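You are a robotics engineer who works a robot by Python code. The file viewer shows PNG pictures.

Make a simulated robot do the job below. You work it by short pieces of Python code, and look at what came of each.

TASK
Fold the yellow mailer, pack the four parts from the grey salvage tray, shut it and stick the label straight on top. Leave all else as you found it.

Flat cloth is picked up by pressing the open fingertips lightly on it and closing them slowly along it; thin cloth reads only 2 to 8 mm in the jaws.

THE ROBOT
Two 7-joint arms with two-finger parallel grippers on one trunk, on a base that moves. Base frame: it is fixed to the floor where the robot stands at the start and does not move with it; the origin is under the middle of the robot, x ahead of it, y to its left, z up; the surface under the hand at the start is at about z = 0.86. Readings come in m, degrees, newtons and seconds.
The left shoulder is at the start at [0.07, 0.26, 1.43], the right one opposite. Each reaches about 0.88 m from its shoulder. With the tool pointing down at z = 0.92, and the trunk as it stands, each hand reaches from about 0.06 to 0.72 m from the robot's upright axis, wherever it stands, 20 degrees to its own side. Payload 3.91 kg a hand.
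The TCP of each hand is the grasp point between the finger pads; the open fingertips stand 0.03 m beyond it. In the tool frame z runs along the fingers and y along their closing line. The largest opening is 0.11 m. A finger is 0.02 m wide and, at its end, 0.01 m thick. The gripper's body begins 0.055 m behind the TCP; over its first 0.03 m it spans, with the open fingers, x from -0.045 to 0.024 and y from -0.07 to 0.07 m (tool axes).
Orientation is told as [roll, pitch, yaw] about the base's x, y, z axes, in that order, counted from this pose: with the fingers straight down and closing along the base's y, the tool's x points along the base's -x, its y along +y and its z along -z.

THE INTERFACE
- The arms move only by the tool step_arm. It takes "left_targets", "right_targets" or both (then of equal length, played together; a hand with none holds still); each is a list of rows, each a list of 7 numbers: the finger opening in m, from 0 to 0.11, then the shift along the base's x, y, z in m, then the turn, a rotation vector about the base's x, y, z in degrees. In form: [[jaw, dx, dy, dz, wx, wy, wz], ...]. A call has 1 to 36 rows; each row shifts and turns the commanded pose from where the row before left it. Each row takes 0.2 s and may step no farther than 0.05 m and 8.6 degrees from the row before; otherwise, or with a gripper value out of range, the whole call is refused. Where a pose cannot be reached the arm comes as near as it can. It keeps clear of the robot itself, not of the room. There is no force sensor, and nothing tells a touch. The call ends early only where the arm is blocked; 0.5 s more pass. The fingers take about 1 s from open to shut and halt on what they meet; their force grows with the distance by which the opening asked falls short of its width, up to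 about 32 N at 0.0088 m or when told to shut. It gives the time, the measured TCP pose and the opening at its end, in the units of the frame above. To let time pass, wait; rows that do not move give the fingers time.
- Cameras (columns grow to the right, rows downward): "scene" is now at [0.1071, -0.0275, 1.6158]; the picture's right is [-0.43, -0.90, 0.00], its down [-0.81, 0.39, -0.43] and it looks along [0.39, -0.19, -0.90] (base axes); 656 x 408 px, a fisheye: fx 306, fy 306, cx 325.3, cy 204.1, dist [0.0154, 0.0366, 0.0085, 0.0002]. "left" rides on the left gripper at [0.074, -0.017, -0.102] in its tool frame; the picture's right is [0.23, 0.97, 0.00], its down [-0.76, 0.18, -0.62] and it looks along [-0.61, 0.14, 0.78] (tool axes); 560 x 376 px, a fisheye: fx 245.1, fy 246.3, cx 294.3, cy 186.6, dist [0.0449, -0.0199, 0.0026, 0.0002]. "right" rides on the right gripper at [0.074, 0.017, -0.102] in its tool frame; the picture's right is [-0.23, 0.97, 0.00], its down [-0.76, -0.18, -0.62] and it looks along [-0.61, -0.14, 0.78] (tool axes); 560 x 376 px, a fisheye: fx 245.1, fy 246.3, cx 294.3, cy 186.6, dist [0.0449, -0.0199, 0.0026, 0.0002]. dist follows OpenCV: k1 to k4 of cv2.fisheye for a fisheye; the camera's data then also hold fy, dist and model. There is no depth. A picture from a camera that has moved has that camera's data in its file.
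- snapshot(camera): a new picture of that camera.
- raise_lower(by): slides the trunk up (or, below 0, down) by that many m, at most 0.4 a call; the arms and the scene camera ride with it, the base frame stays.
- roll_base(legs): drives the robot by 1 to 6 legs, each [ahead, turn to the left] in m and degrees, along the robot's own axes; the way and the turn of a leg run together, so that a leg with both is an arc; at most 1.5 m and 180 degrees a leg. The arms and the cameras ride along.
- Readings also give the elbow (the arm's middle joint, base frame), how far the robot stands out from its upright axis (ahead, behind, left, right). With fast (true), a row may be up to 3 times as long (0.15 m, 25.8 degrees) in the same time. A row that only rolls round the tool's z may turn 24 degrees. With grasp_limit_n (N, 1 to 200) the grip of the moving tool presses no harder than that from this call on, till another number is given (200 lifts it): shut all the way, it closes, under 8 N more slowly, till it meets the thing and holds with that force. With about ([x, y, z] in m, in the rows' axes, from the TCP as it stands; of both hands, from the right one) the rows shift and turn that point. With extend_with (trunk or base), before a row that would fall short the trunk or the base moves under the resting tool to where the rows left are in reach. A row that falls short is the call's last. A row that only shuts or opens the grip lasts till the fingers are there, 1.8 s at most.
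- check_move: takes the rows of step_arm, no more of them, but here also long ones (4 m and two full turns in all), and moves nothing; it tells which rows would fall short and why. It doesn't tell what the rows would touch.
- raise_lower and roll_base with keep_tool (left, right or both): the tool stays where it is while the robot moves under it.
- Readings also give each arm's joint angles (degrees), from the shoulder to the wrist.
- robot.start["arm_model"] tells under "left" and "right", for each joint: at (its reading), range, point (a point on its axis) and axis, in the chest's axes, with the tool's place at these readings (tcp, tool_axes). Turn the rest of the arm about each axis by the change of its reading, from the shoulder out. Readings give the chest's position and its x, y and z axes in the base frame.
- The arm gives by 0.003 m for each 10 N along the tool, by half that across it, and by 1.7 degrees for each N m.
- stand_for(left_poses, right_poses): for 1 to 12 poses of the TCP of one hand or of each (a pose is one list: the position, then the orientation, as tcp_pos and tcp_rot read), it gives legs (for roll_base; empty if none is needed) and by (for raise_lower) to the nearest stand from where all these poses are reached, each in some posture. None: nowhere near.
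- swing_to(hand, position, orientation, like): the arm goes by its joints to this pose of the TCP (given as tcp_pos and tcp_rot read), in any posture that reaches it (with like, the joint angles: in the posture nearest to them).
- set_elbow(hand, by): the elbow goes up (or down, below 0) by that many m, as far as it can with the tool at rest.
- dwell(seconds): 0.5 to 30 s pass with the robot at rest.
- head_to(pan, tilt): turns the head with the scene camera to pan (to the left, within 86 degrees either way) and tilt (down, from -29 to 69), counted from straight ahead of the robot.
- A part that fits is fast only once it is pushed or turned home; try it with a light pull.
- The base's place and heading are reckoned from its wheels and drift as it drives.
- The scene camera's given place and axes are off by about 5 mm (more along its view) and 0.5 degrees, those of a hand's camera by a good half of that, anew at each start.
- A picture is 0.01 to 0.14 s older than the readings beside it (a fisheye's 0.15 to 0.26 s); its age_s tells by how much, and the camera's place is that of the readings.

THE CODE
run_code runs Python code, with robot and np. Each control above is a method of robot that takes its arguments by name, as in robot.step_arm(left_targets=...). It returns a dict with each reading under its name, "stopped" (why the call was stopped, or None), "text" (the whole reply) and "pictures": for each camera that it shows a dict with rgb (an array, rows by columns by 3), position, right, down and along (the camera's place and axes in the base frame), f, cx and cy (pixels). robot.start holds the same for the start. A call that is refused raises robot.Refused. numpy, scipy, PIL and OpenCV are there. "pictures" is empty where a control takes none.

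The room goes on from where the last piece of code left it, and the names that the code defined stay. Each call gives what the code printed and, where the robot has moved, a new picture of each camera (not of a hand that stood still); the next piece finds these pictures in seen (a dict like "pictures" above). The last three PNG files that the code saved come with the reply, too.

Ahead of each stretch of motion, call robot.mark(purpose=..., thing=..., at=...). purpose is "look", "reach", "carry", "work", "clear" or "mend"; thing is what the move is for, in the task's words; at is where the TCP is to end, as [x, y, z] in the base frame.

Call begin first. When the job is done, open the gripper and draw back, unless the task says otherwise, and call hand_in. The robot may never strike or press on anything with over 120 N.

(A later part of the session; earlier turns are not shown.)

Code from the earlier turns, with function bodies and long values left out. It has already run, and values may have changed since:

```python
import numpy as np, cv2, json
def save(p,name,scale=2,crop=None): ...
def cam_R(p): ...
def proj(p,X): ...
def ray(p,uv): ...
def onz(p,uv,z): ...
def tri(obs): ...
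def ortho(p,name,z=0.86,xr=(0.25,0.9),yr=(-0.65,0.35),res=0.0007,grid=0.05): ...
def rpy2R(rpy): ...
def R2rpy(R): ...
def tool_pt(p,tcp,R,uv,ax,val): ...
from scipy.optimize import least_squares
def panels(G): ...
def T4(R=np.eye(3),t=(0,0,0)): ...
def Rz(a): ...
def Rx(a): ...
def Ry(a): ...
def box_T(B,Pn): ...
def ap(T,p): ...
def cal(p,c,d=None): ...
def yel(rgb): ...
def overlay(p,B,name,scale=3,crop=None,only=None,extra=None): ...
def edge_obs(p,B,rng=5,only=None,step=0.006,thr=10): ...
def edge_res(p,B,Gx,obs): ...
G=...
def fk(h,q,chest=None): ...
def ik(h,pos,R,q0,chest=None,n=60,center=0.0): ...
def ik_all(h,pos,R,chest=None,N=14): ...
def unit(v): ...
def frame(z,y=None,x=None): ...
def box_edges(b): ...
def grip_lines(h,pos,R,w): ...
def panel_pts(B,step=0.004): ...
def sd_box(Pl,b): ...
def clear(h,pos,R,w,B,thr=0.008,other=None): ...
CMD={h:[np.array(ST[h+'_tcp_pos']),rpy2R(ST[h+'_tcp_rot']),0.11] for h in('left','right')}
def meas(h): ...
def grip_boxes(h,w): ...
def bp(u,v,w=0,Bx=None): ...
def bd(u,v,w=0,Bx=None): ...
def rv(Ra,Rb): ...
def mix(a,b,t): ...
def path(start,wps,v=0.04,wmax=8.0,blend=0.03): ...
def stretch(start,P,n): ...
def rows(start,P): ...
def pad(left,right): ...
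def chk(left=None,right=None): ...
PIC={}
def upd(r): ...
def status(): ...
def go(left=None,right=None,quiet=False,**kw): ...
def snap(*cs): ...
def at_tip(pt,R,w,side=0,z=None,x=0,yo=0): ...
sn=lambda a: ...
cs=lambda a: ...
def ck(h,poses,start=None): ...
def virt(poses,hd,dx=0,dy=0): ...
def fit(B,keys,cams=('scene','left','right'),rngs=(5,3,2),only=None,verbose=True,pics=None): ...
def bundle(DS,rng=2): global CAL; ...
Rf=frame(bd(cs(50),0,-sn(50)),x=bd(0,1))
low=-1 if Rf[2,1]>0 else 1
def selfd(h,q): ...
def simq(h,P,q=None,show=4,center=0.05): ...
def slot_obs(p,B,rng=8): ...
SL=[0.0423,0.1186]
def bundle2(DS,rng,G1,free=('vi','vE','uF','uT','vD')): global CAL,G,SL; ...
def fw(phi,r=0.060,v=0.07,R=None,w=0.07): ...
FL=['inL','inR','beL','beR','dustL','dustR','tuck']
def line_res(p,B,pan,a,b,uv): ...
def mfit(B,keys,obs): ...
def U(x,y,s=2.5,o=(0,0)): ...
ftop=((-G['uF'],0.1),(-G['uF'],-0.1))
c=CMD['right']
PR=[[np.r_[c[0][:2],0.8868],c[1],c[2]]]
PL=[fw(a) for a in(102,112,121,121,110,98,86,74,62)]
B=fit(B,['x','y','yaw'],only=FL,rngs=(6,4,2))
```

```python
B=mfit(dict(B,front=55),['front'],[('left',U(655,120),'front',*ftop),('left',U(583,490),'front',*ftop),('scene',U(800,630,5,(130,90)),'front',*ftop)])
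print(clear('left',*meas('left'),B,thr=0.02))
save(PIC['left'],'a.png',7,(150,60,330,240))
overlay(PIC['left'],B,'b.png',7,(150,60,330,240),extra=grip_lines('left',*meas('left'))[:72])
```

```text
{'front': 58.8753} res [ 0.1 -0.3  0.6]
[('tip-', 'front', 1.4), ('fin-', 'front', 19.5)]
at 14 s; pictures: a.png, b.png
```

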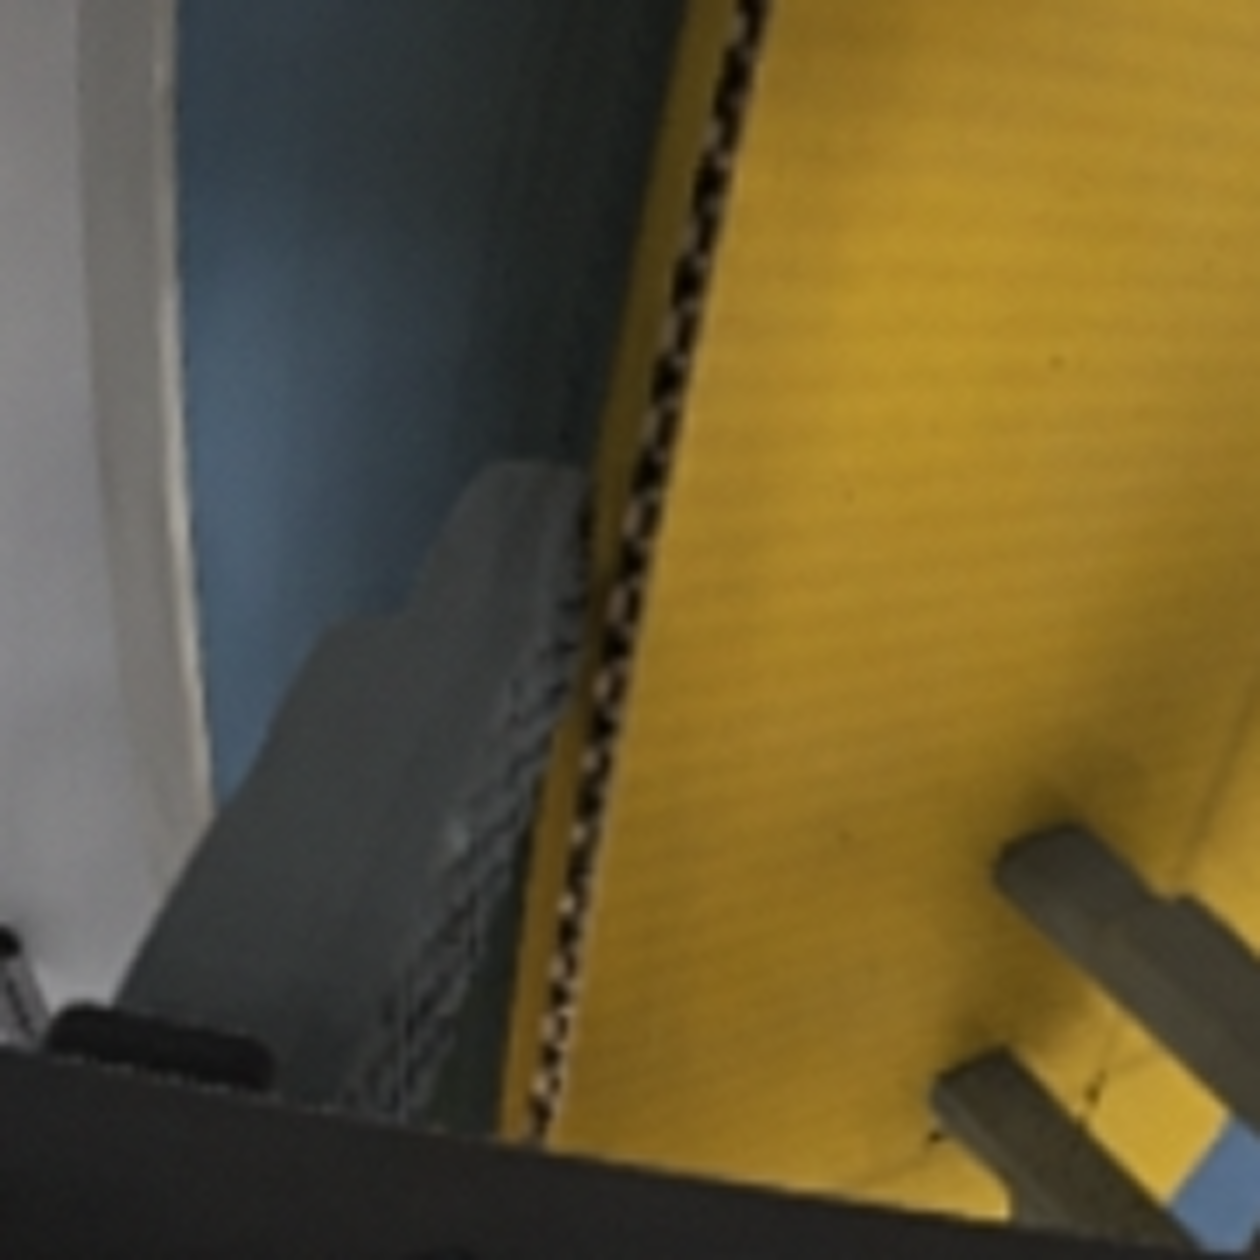

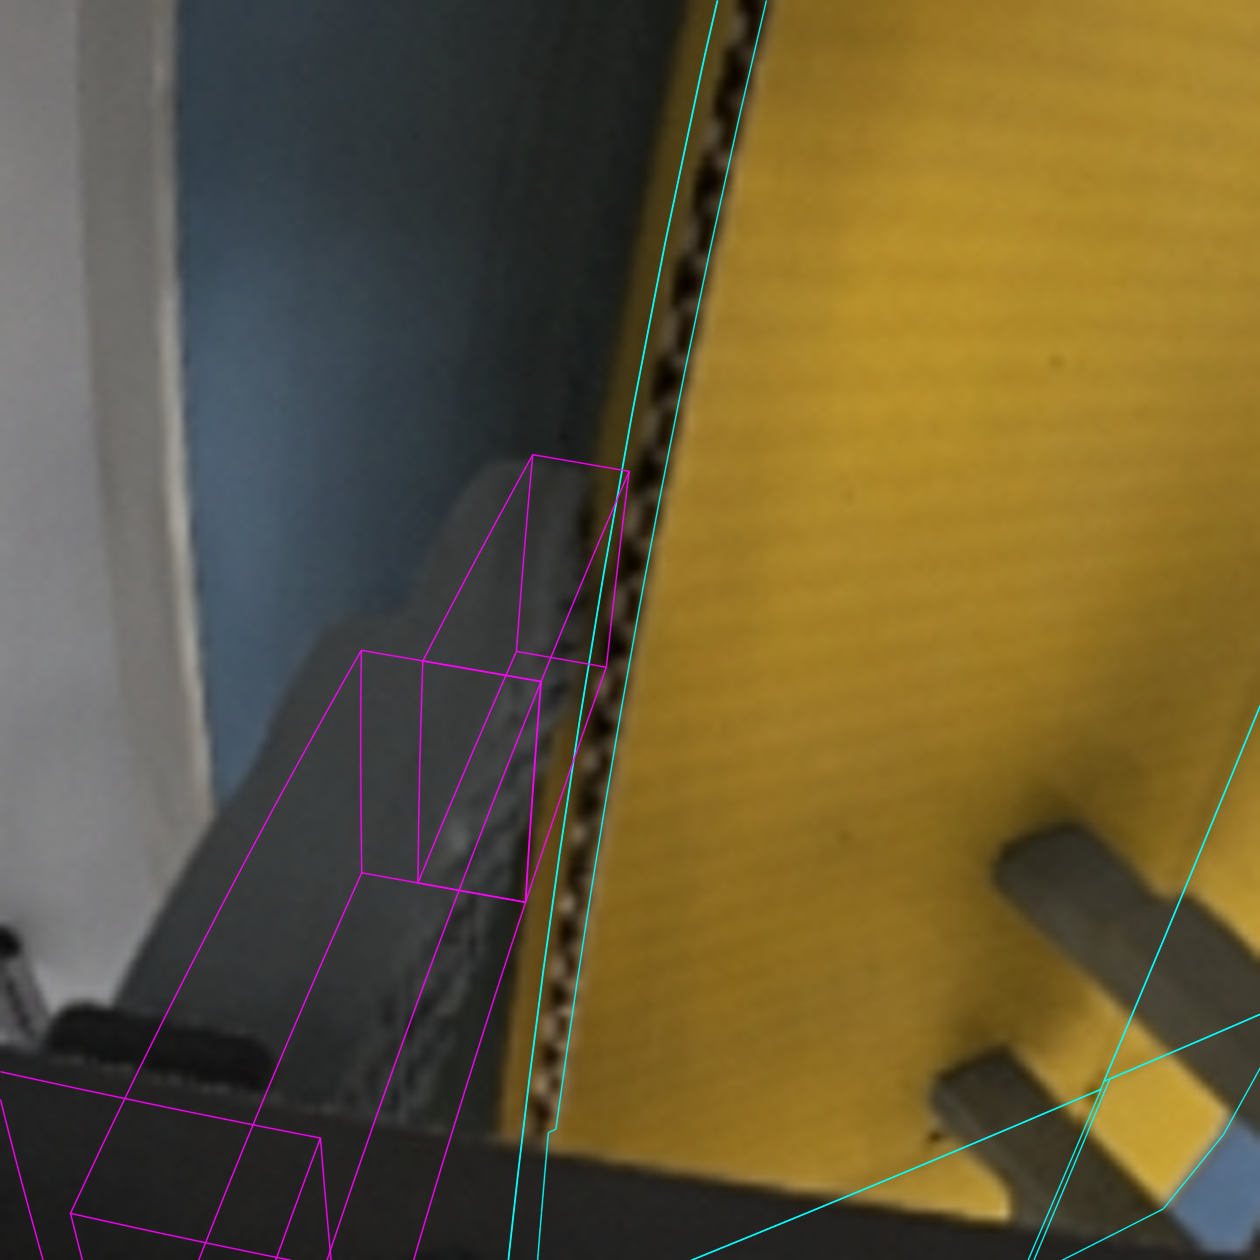

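```python
Rf=frame(bd(cs(55),0,-sn(55)),x=bd(0,1))
def fw(phi,r=0.064,v=0.06,R=None,w=0.06):
    R=Rf if R is None else R
    return at_tip(bp(-G['D']-r*cs(phi),v,r*sn(phi)),R,w,low)
an=[75,90,105,120,135,147,153,153,153,153,140,125,110,96,84,74]
PL=[fw(a) for a in an];PL[0]=mix(CMD['left'],PL[0],1.0)
for a,p in zip(an[:7],PL): print(a,clear('left',*p,dict(B,front=a),thr=0.008,other=('right',*meas('right'))))
print(clear('right',*meas('right'),dict(B,front=155),thr=0.015))
chk(PL);simq('left',PL,center=0.02)
robot.mark(purpose="work",thing="front wall of the yellow mailer",at=PL[7][0].tolist())
go(PL);snap()
B=fit(B,['x','y','yaw'],only=FL,rngs=(6,4,2))
overlay(PIC['left'],dict(B,front=80),'a.png',2.5);overlay(PIC['scene'],dict(B,front=80),'c.png',5,(130,90,370,310))
```

```text
75 [('tip-', 'front', 0.3)]
90 [('tip-', 'front', 0.4)]
105 [('tip-', 'front', 0.6)]
120 [('tip-', 'front', 0.7)]
135 [('tip-', 'front', 0.6)]
147 [('tip-', 'front', -0.3)]
153 [('tip-', 'front', -1.0), ('body', 'OTHER', 24.2)]
[('tip+', 'base', 0.0), ('tip-', 'base', 0.0), ('tip+', 'TABLE', 2.2), ('tip-', 'TABLE', 2.2)]
check 16 rows: every row is in reach
left 0 [ 21  12 -53 108 -64 -97  33] e 0.0 0.0 self 0.013 elb [0.29 0.26 1.09]
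left 4 [ 35  16 -67  97 -57 -84  39] e 0.0 0.0 self 0.031 elb [0.36 0.26 1.13]
left 8 [ 41  17 -76  94 -50 -78  41] e 0.0 0.0 self 0.037 elb [0.39 0.26 1.15]
left 12 [ 27  13 -56 103 -62 -91  34] e 0.0 0.0 self 0.019 elb [0.32 0.25 1.11]
left 15 [ 21  13 -56 109 -59 -97  31] e 0.0 0.0 self 0.011 elb [0.29 0.26 1.09]
NOTE ["left joints allow a turn about the tool's z of: [210.0, -210.0]"]
left [ 0.4267 -0.0286  0.9651] [35.0, -0.1, -97.2] w 0.0602 err mm [ 1.3  2.3 -0.3] deg [-0.1  0.  -0. ] q [19.5, 11.0, -50.3, 108.0, -69.4, -97.8, 36.0] elb [0.2808, 0.2495, 1.0805]
right [ 0.5238 -0.1719  0.8922] [0.1, -0.1, -3.6] w 0.0499 err mm [-1.   1.8  5.4] deg [ 0.1 -0.1  0.1] q [67.1, -6.5, -111.9, 41.9, -60.6, -1.8, 132.2] elb [0.3541, -0.2791, 1.2736]
t 17.8 chest [-0.0016, 0.0012, 1.4302]
{'scene': 135, 'left': 80, 'right': 67} med 0.5 {'x': 0.5079, 'y': -0.102, 'yaw': -7.3162}
at 18 s; pictures: scene, left, a.png, c.png
```

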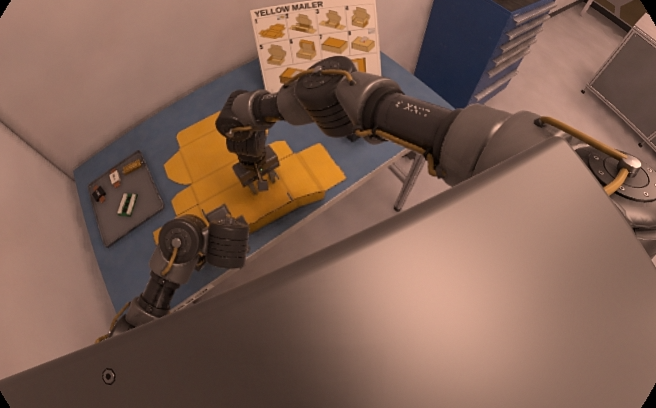

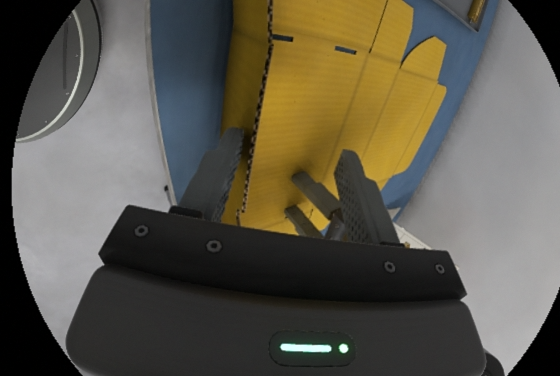

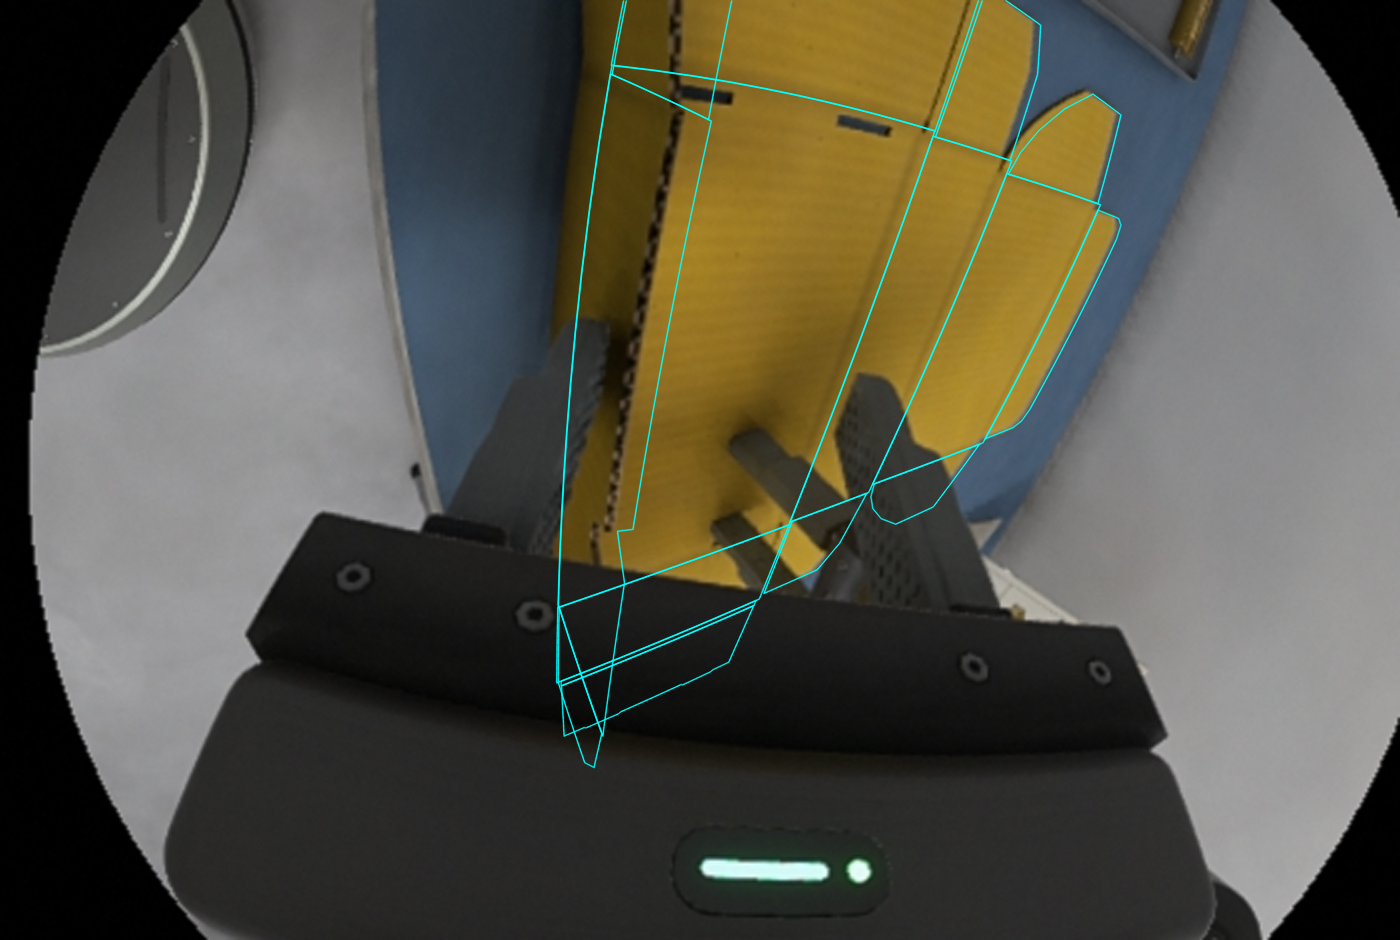

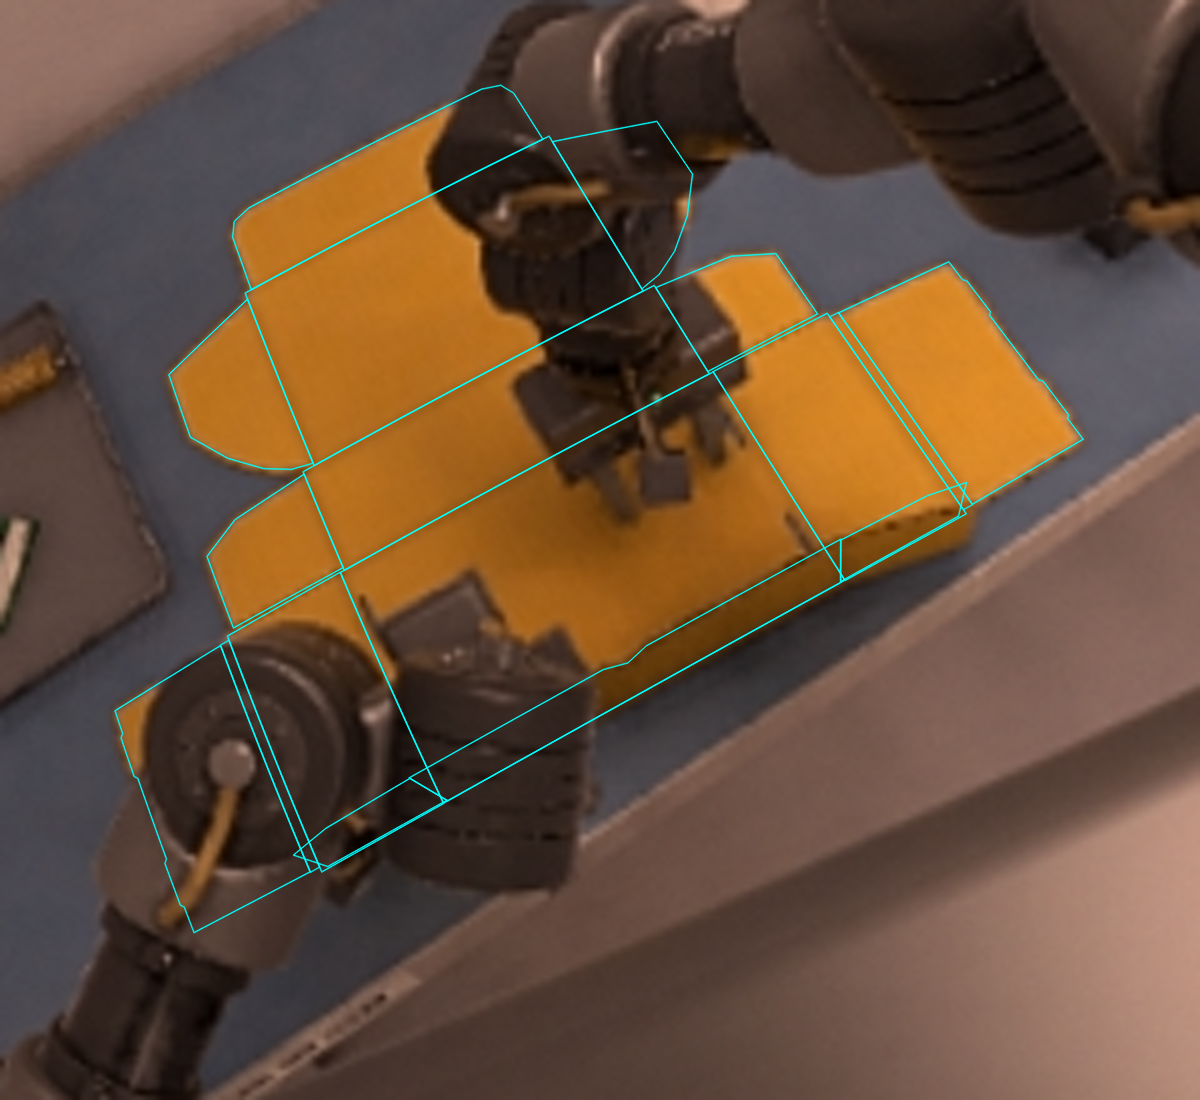

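```python
B=mfit(dict(B,front=75),['front'],[('left',U(680,130),'front',*ftop),('left',U(620,490),'front',*ftop),('scene',U(760,595,5,(130,90)),'front',*ftop)])
print(clear('left',*meas('left'),B,thr=0.02))
save(PIC['scene'],'a.png',14,(265,160,345,235))
overlay(PIC['scene'],dict(B,feR=-15,feL=-15),'b.png',14,(265,160,345,235))
overlay(PIC['left'],dict(B,feR=-15,feL=-15),'c.png',5,(170,0,370,240),extra=grip_lines('left',*meas('left'))[:72])
```

```text
{'front': 75.7976} res [ 0.3 -0.4 -0. ]
[('tip-', 'front', 2.3)]
at 18 s; pictures: a.png, b.png, c.png
```

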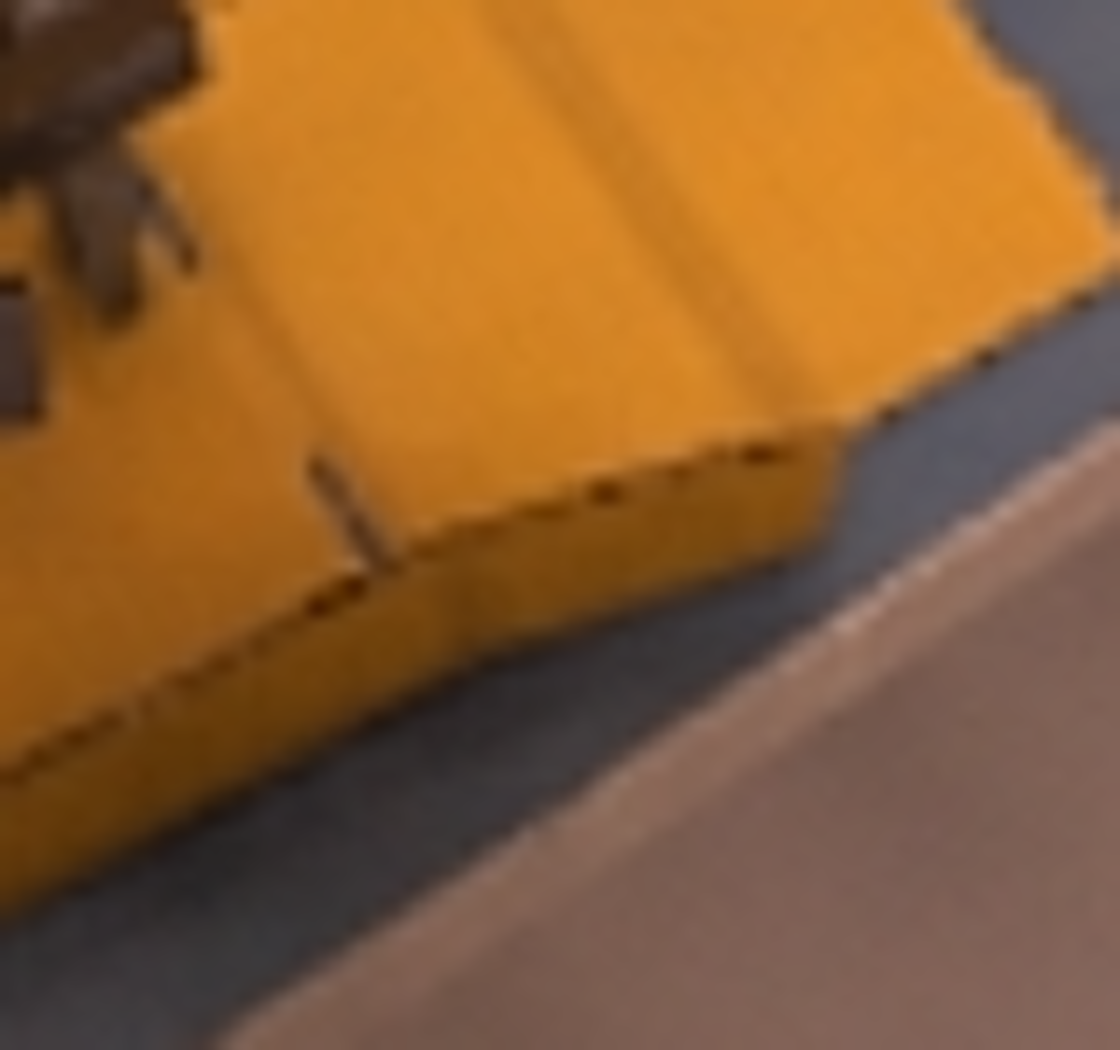

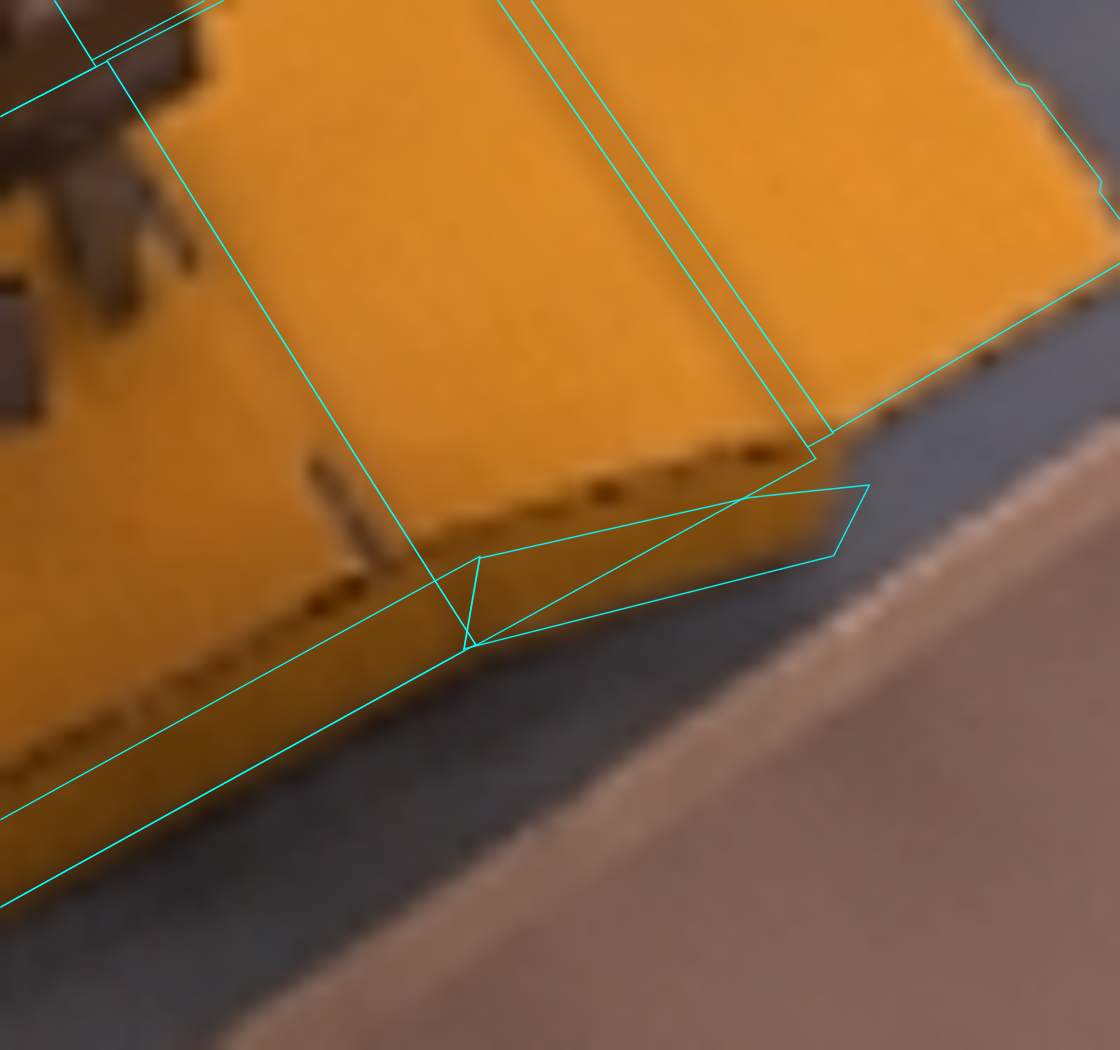

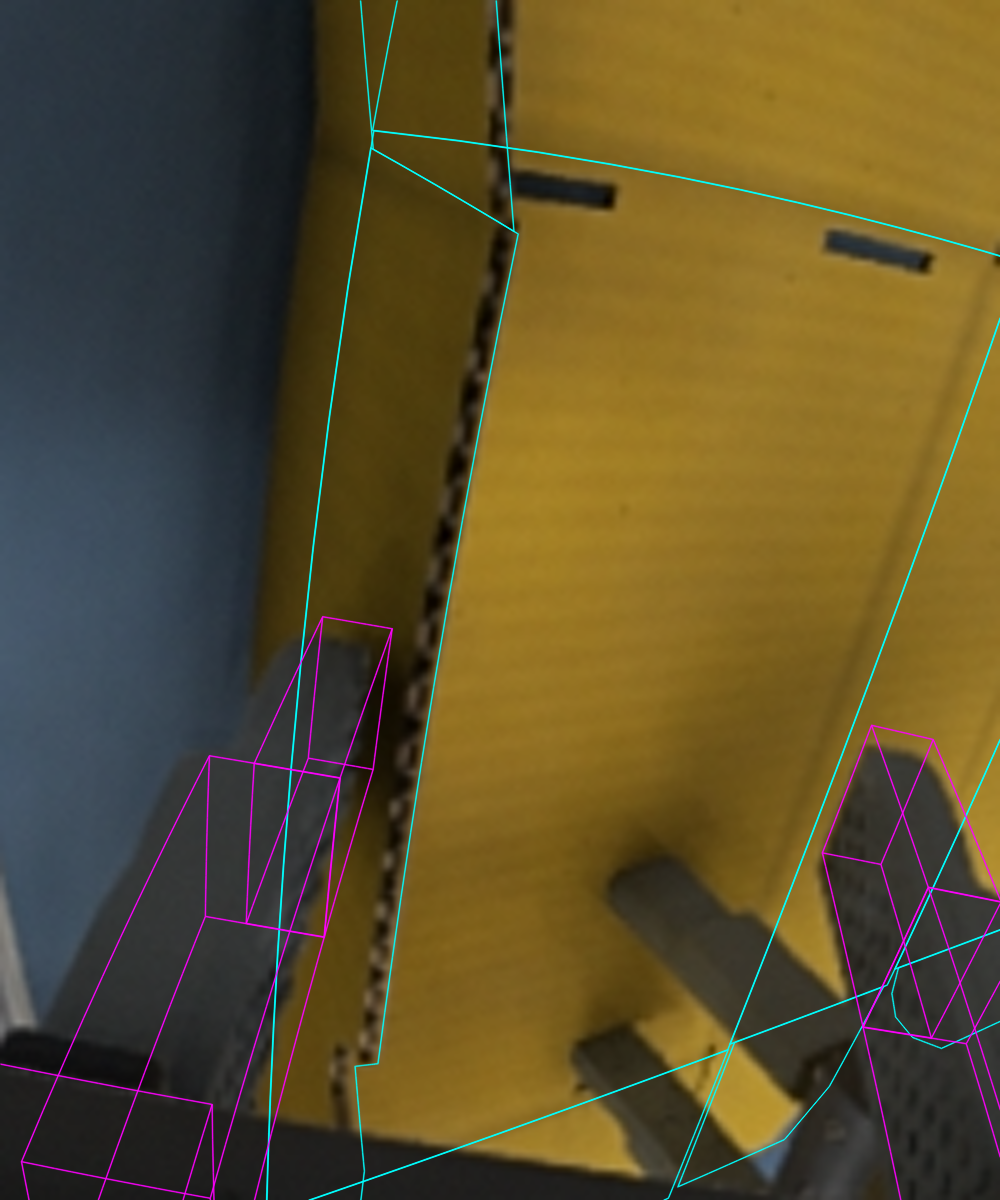

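```python
save(PIC['right'],'a.png',6,(10,0,210,160))
overlay(PIC['right'],dict(B,feR=-15,feL=-15),'b.png',2.5)
save(PIC['left'],'c.png',6,(170,0,370,240))
```

```text
at 18 s; pictures: a.png, b.png, c.png
```

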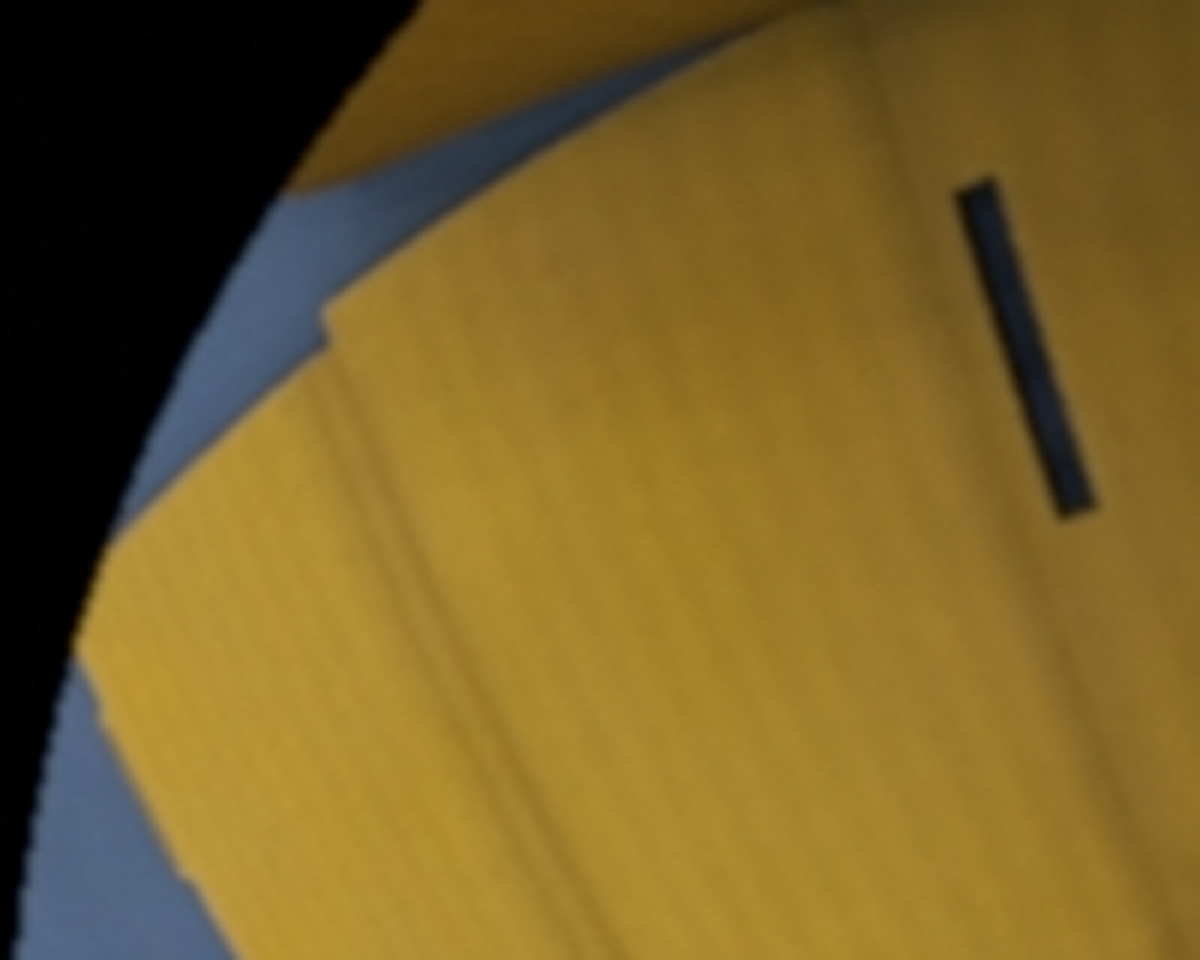

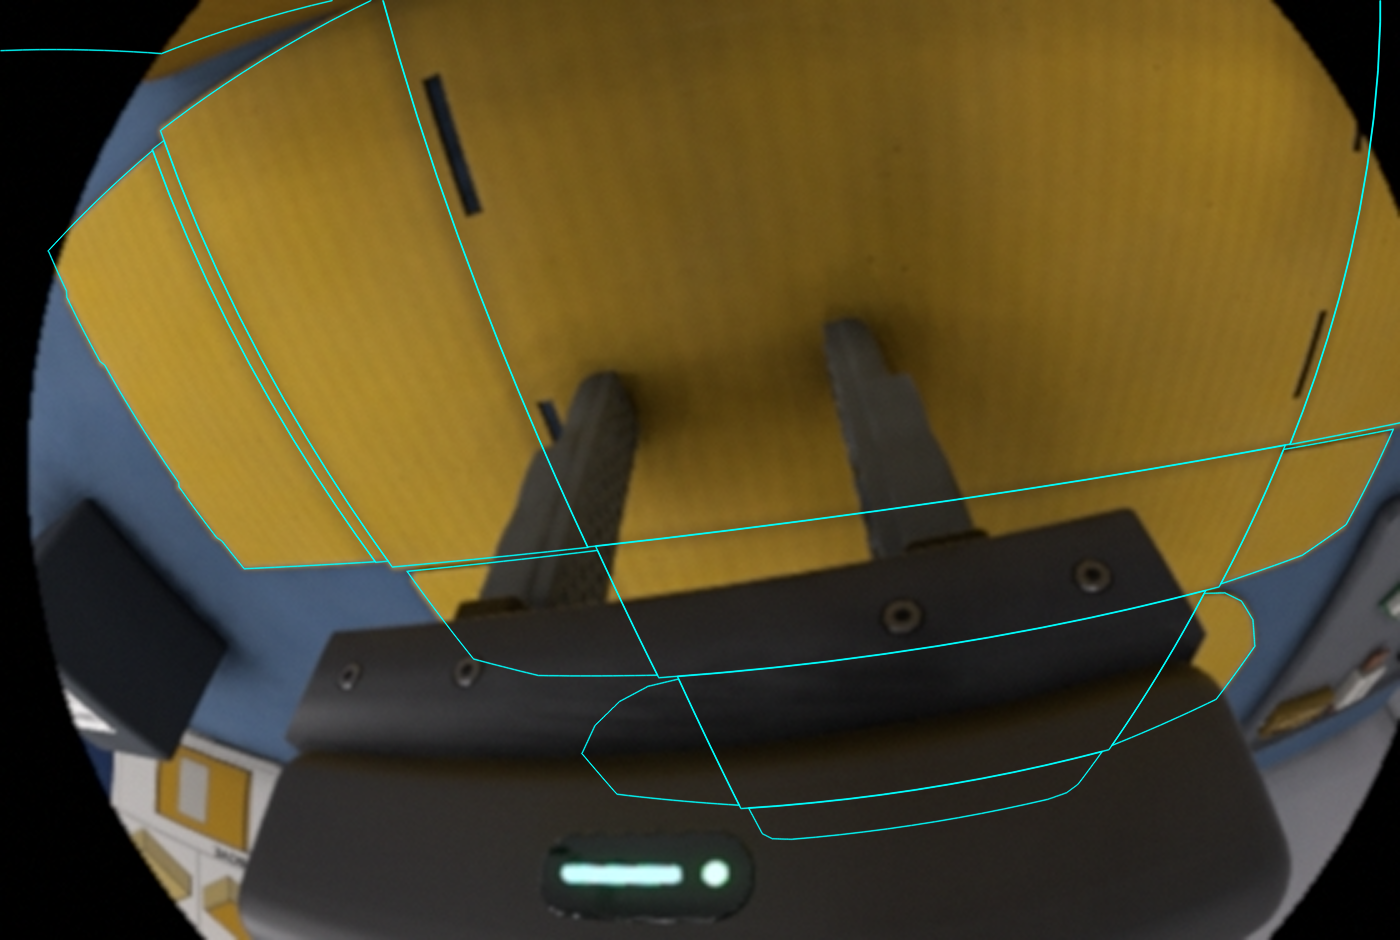

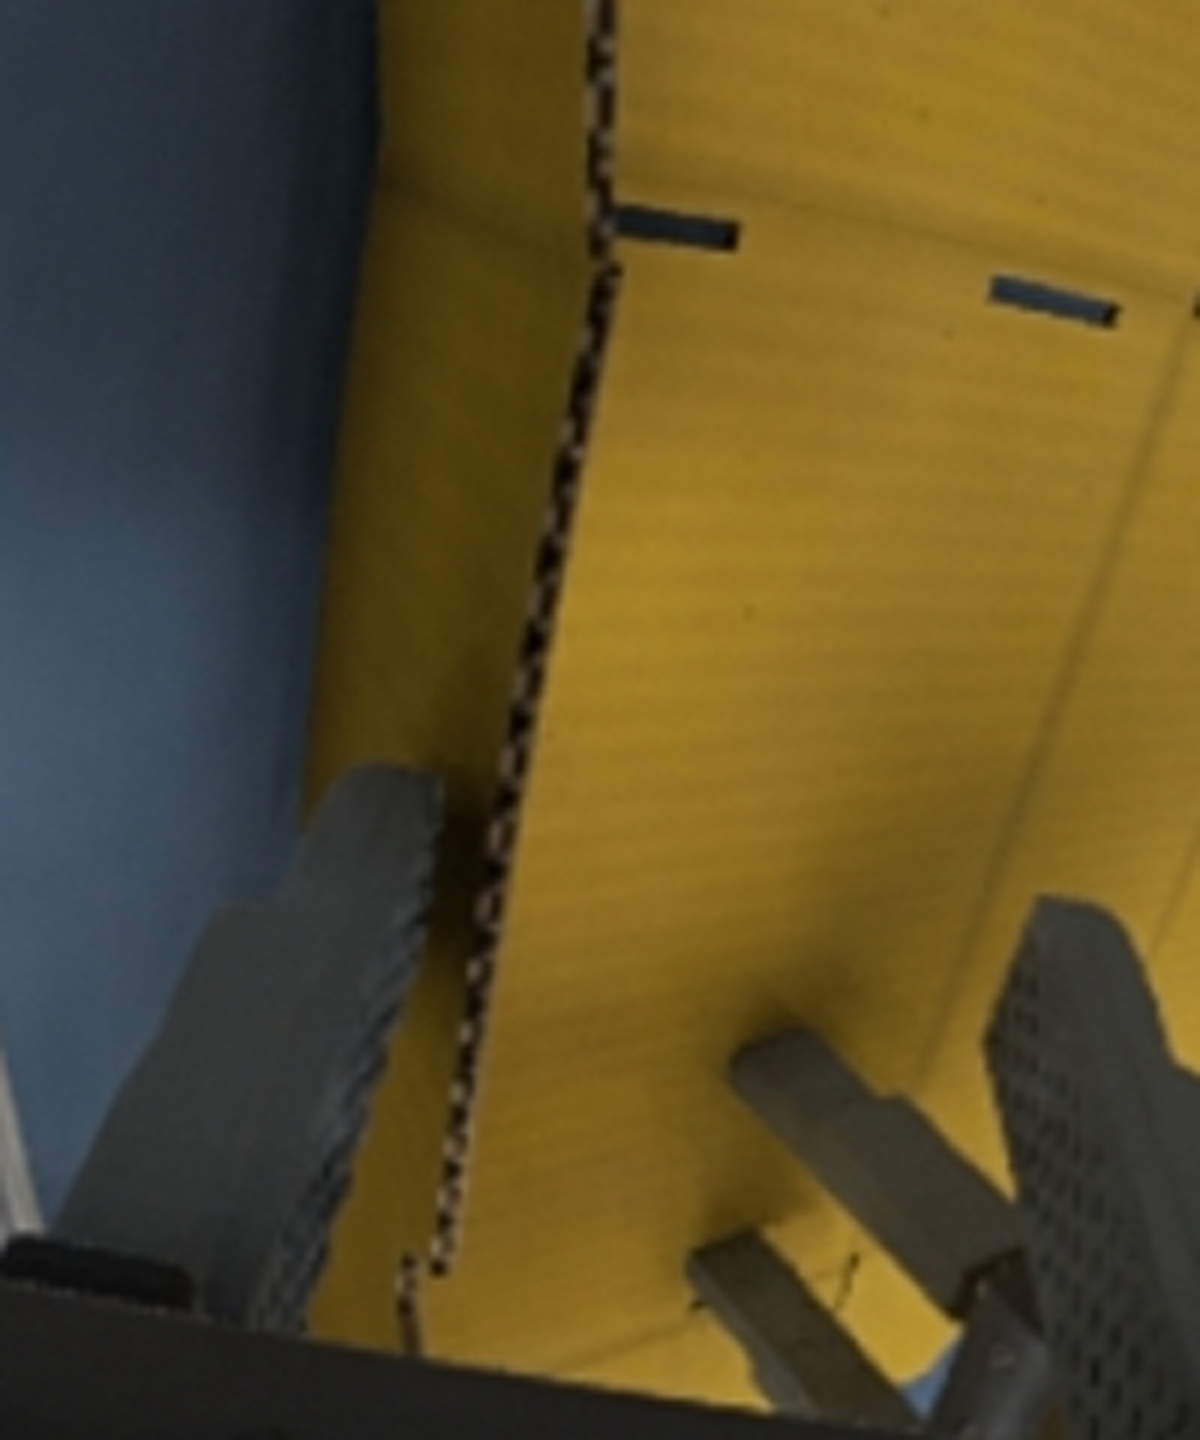

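```python
o6=(170,0)
obsL=[('left',U(600,60,6,o6)+[2.3,0],'feL',(-(G['uH']-0.002),G['ve']),(-(G['uH']-0.0064),G['vE']-0.0245)),
('left',U(595,350,6,o6),'front',*ftop),('left',U(470,1150,6,o6),'front',*ftop),
('left',U(990,288,6,o6),'base',(SL[0]-0.016,SL[1])),('left',U(1118,315,6,o6),'base',(SL[0]+0.016,SL[1])),('left',U(738,235,6,o6),'base',(-SL[0]+0.016,SL[1])),
('left',U(330,550,6,o6)+[2,0],'base',(-G['D'],0.1),(-G['D'],-0.1))]
BL=fit(B,['x','y','yaw'],cams=('left',),only=FL,rngs=(5,3,2));BR=fit(B,['x','y','yaw'],cams=('right',),only=FL,rngs=(5,3,2));BS=fit(B,['x','y','yaw'],cams=('scene',),only=FL,rngs=(5,3,2))
BL=mfit(dict(BL,feL=-12),['x','y','z','front','feL'],obsL)
print(clear('left',*meas('left'),BL,thr=0.02))
o=(265,160)
BS=mfit(dict(BS,feR=-12),['front','feR'],[('scene',U(100,715,14,o),'front',*ftop),('scene',U(350,583,14,o),'front',*ftop),('scene',U(845,430,14,o),'feR',(-(G['uH']-0.020),-G['vE']))])
overlay(PIC['left'],BL,'a.png',2.5)
```

```text
{'left': 88} med 0.2 {'x': 0.4982, 'y': -0.1006, 'yaw': -7.4012}
{'right': 67} med 0.34 {'x': 0.5085, 'y': -0.1022, 'yaw': -7.3958}
{'scene': 135} med 0.11 {'x': 0.5073, 'y': -0.1011, 'yaw': -7.3936}
{'x': 0.5021, 'y': -0.1008, 'z': 0.8597, 'front': 80.3081, 'feL': -9.51} res [ 0.   0.8 -1.   0.5 -0.3 -0.5 -0.   0.1  0.3 -0.2]
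[('tip-', 'front', 0.7)]
{'front': 81.8308, 'feR': -10.4655} res [-0.2  0.1 -0.3  0.1]
at 18 s; pictures: a.png
```

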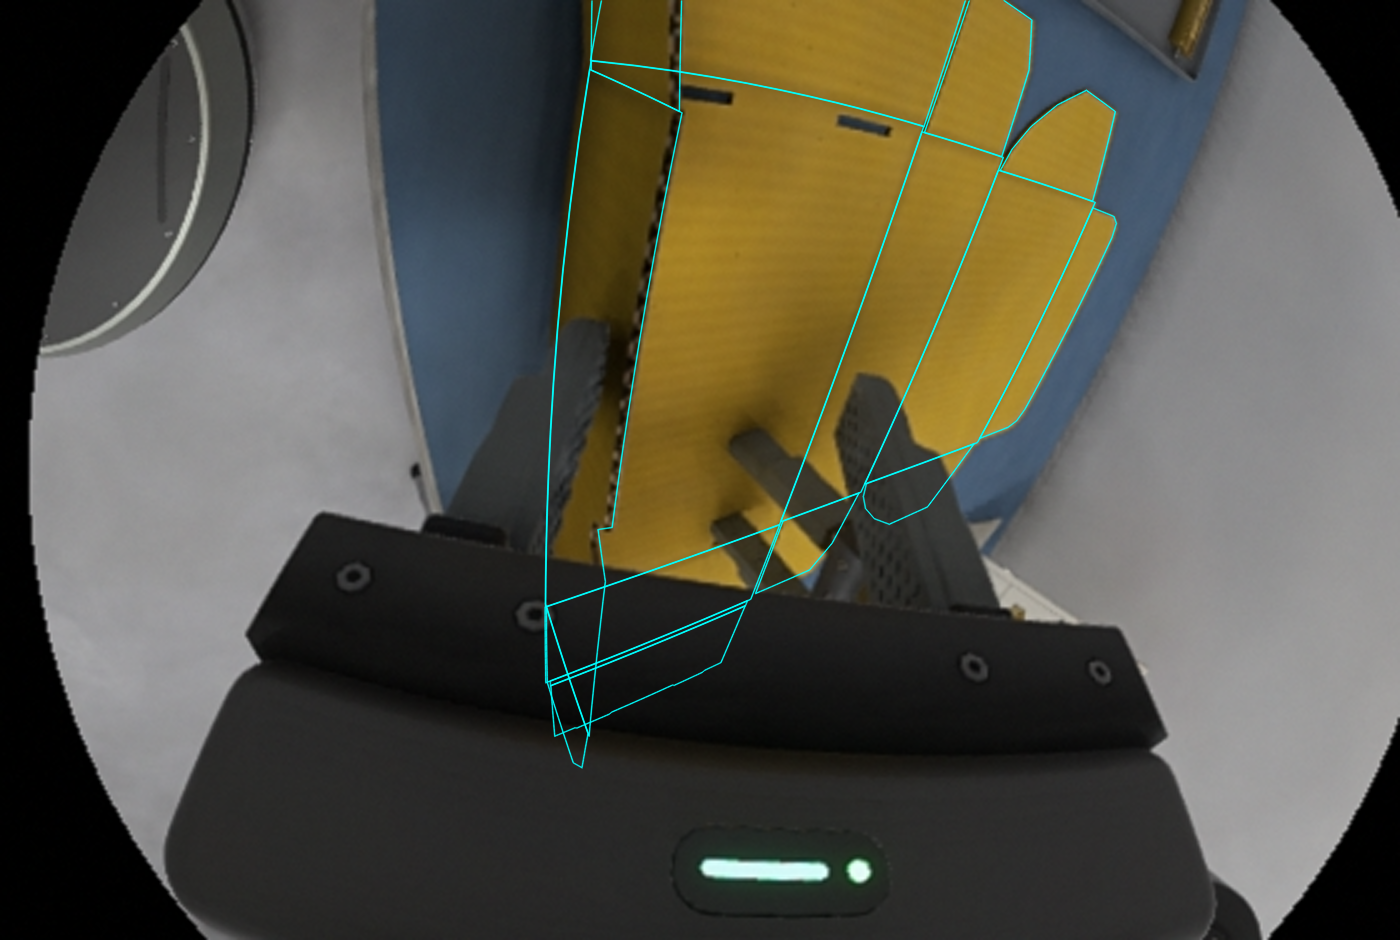

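```python
old=PIC['left']['rgb'].astype(int);print(PIC['left']['age_s'])
snap('left');print(np.abs(PIC['left']['rgb']-old).mean(),PIC['left']['age_s'])
r=robot.dwell(seconds=0.5);upd(r);snap();print(np.abs(PIC['left']['rgb']-old).mean(),PIC['left']['age_s']);status()
BL2=fit(B,['x','y','yaw'],cams=('left',),only=FL,rngs=(5,3,2))
overlay(PIC['left'],dict(BS,feL=-10),'a.png',2.5);overlay(PIC['scene'],BS,'b.png',14,(265,160,345,235))
```

```text
0.216
5.546713525835866 0.216
4.483615121580547 0.225
left [ 0.4268 -0.0286  0.965 ] [35.0, 0.0, -97.2] w 0.0605 err mm [ 1.4  2.3 -0.4] deg [ 0.  0. -0.] q [19.5, 11.0, -50.3, 108.0, -69.4, -97.8, 35.9] elb [0.2808, 0.2495, 1.0805]
right [ 0.5238 -0.1719  0.8922] [0.1, -0.2, -3.6] w 0.0499 err mm [-1.   1.8  5.4] deg [ 0.1 -0.2  0.1] q [67.1, -6.5, -111.9, 41.9, -60.5, -1.8, 132.2] elb [0.3507, -0.2793, 1.272]
t 18.3 chest [-0.0016, 0.0011, 1.4302]
{'left': 90} med 0.07 {'x': 0.5048, 'y': -0.102, 'yaw': -7.3223}
at 18 s; pictures: scene, a.png, b.png
```

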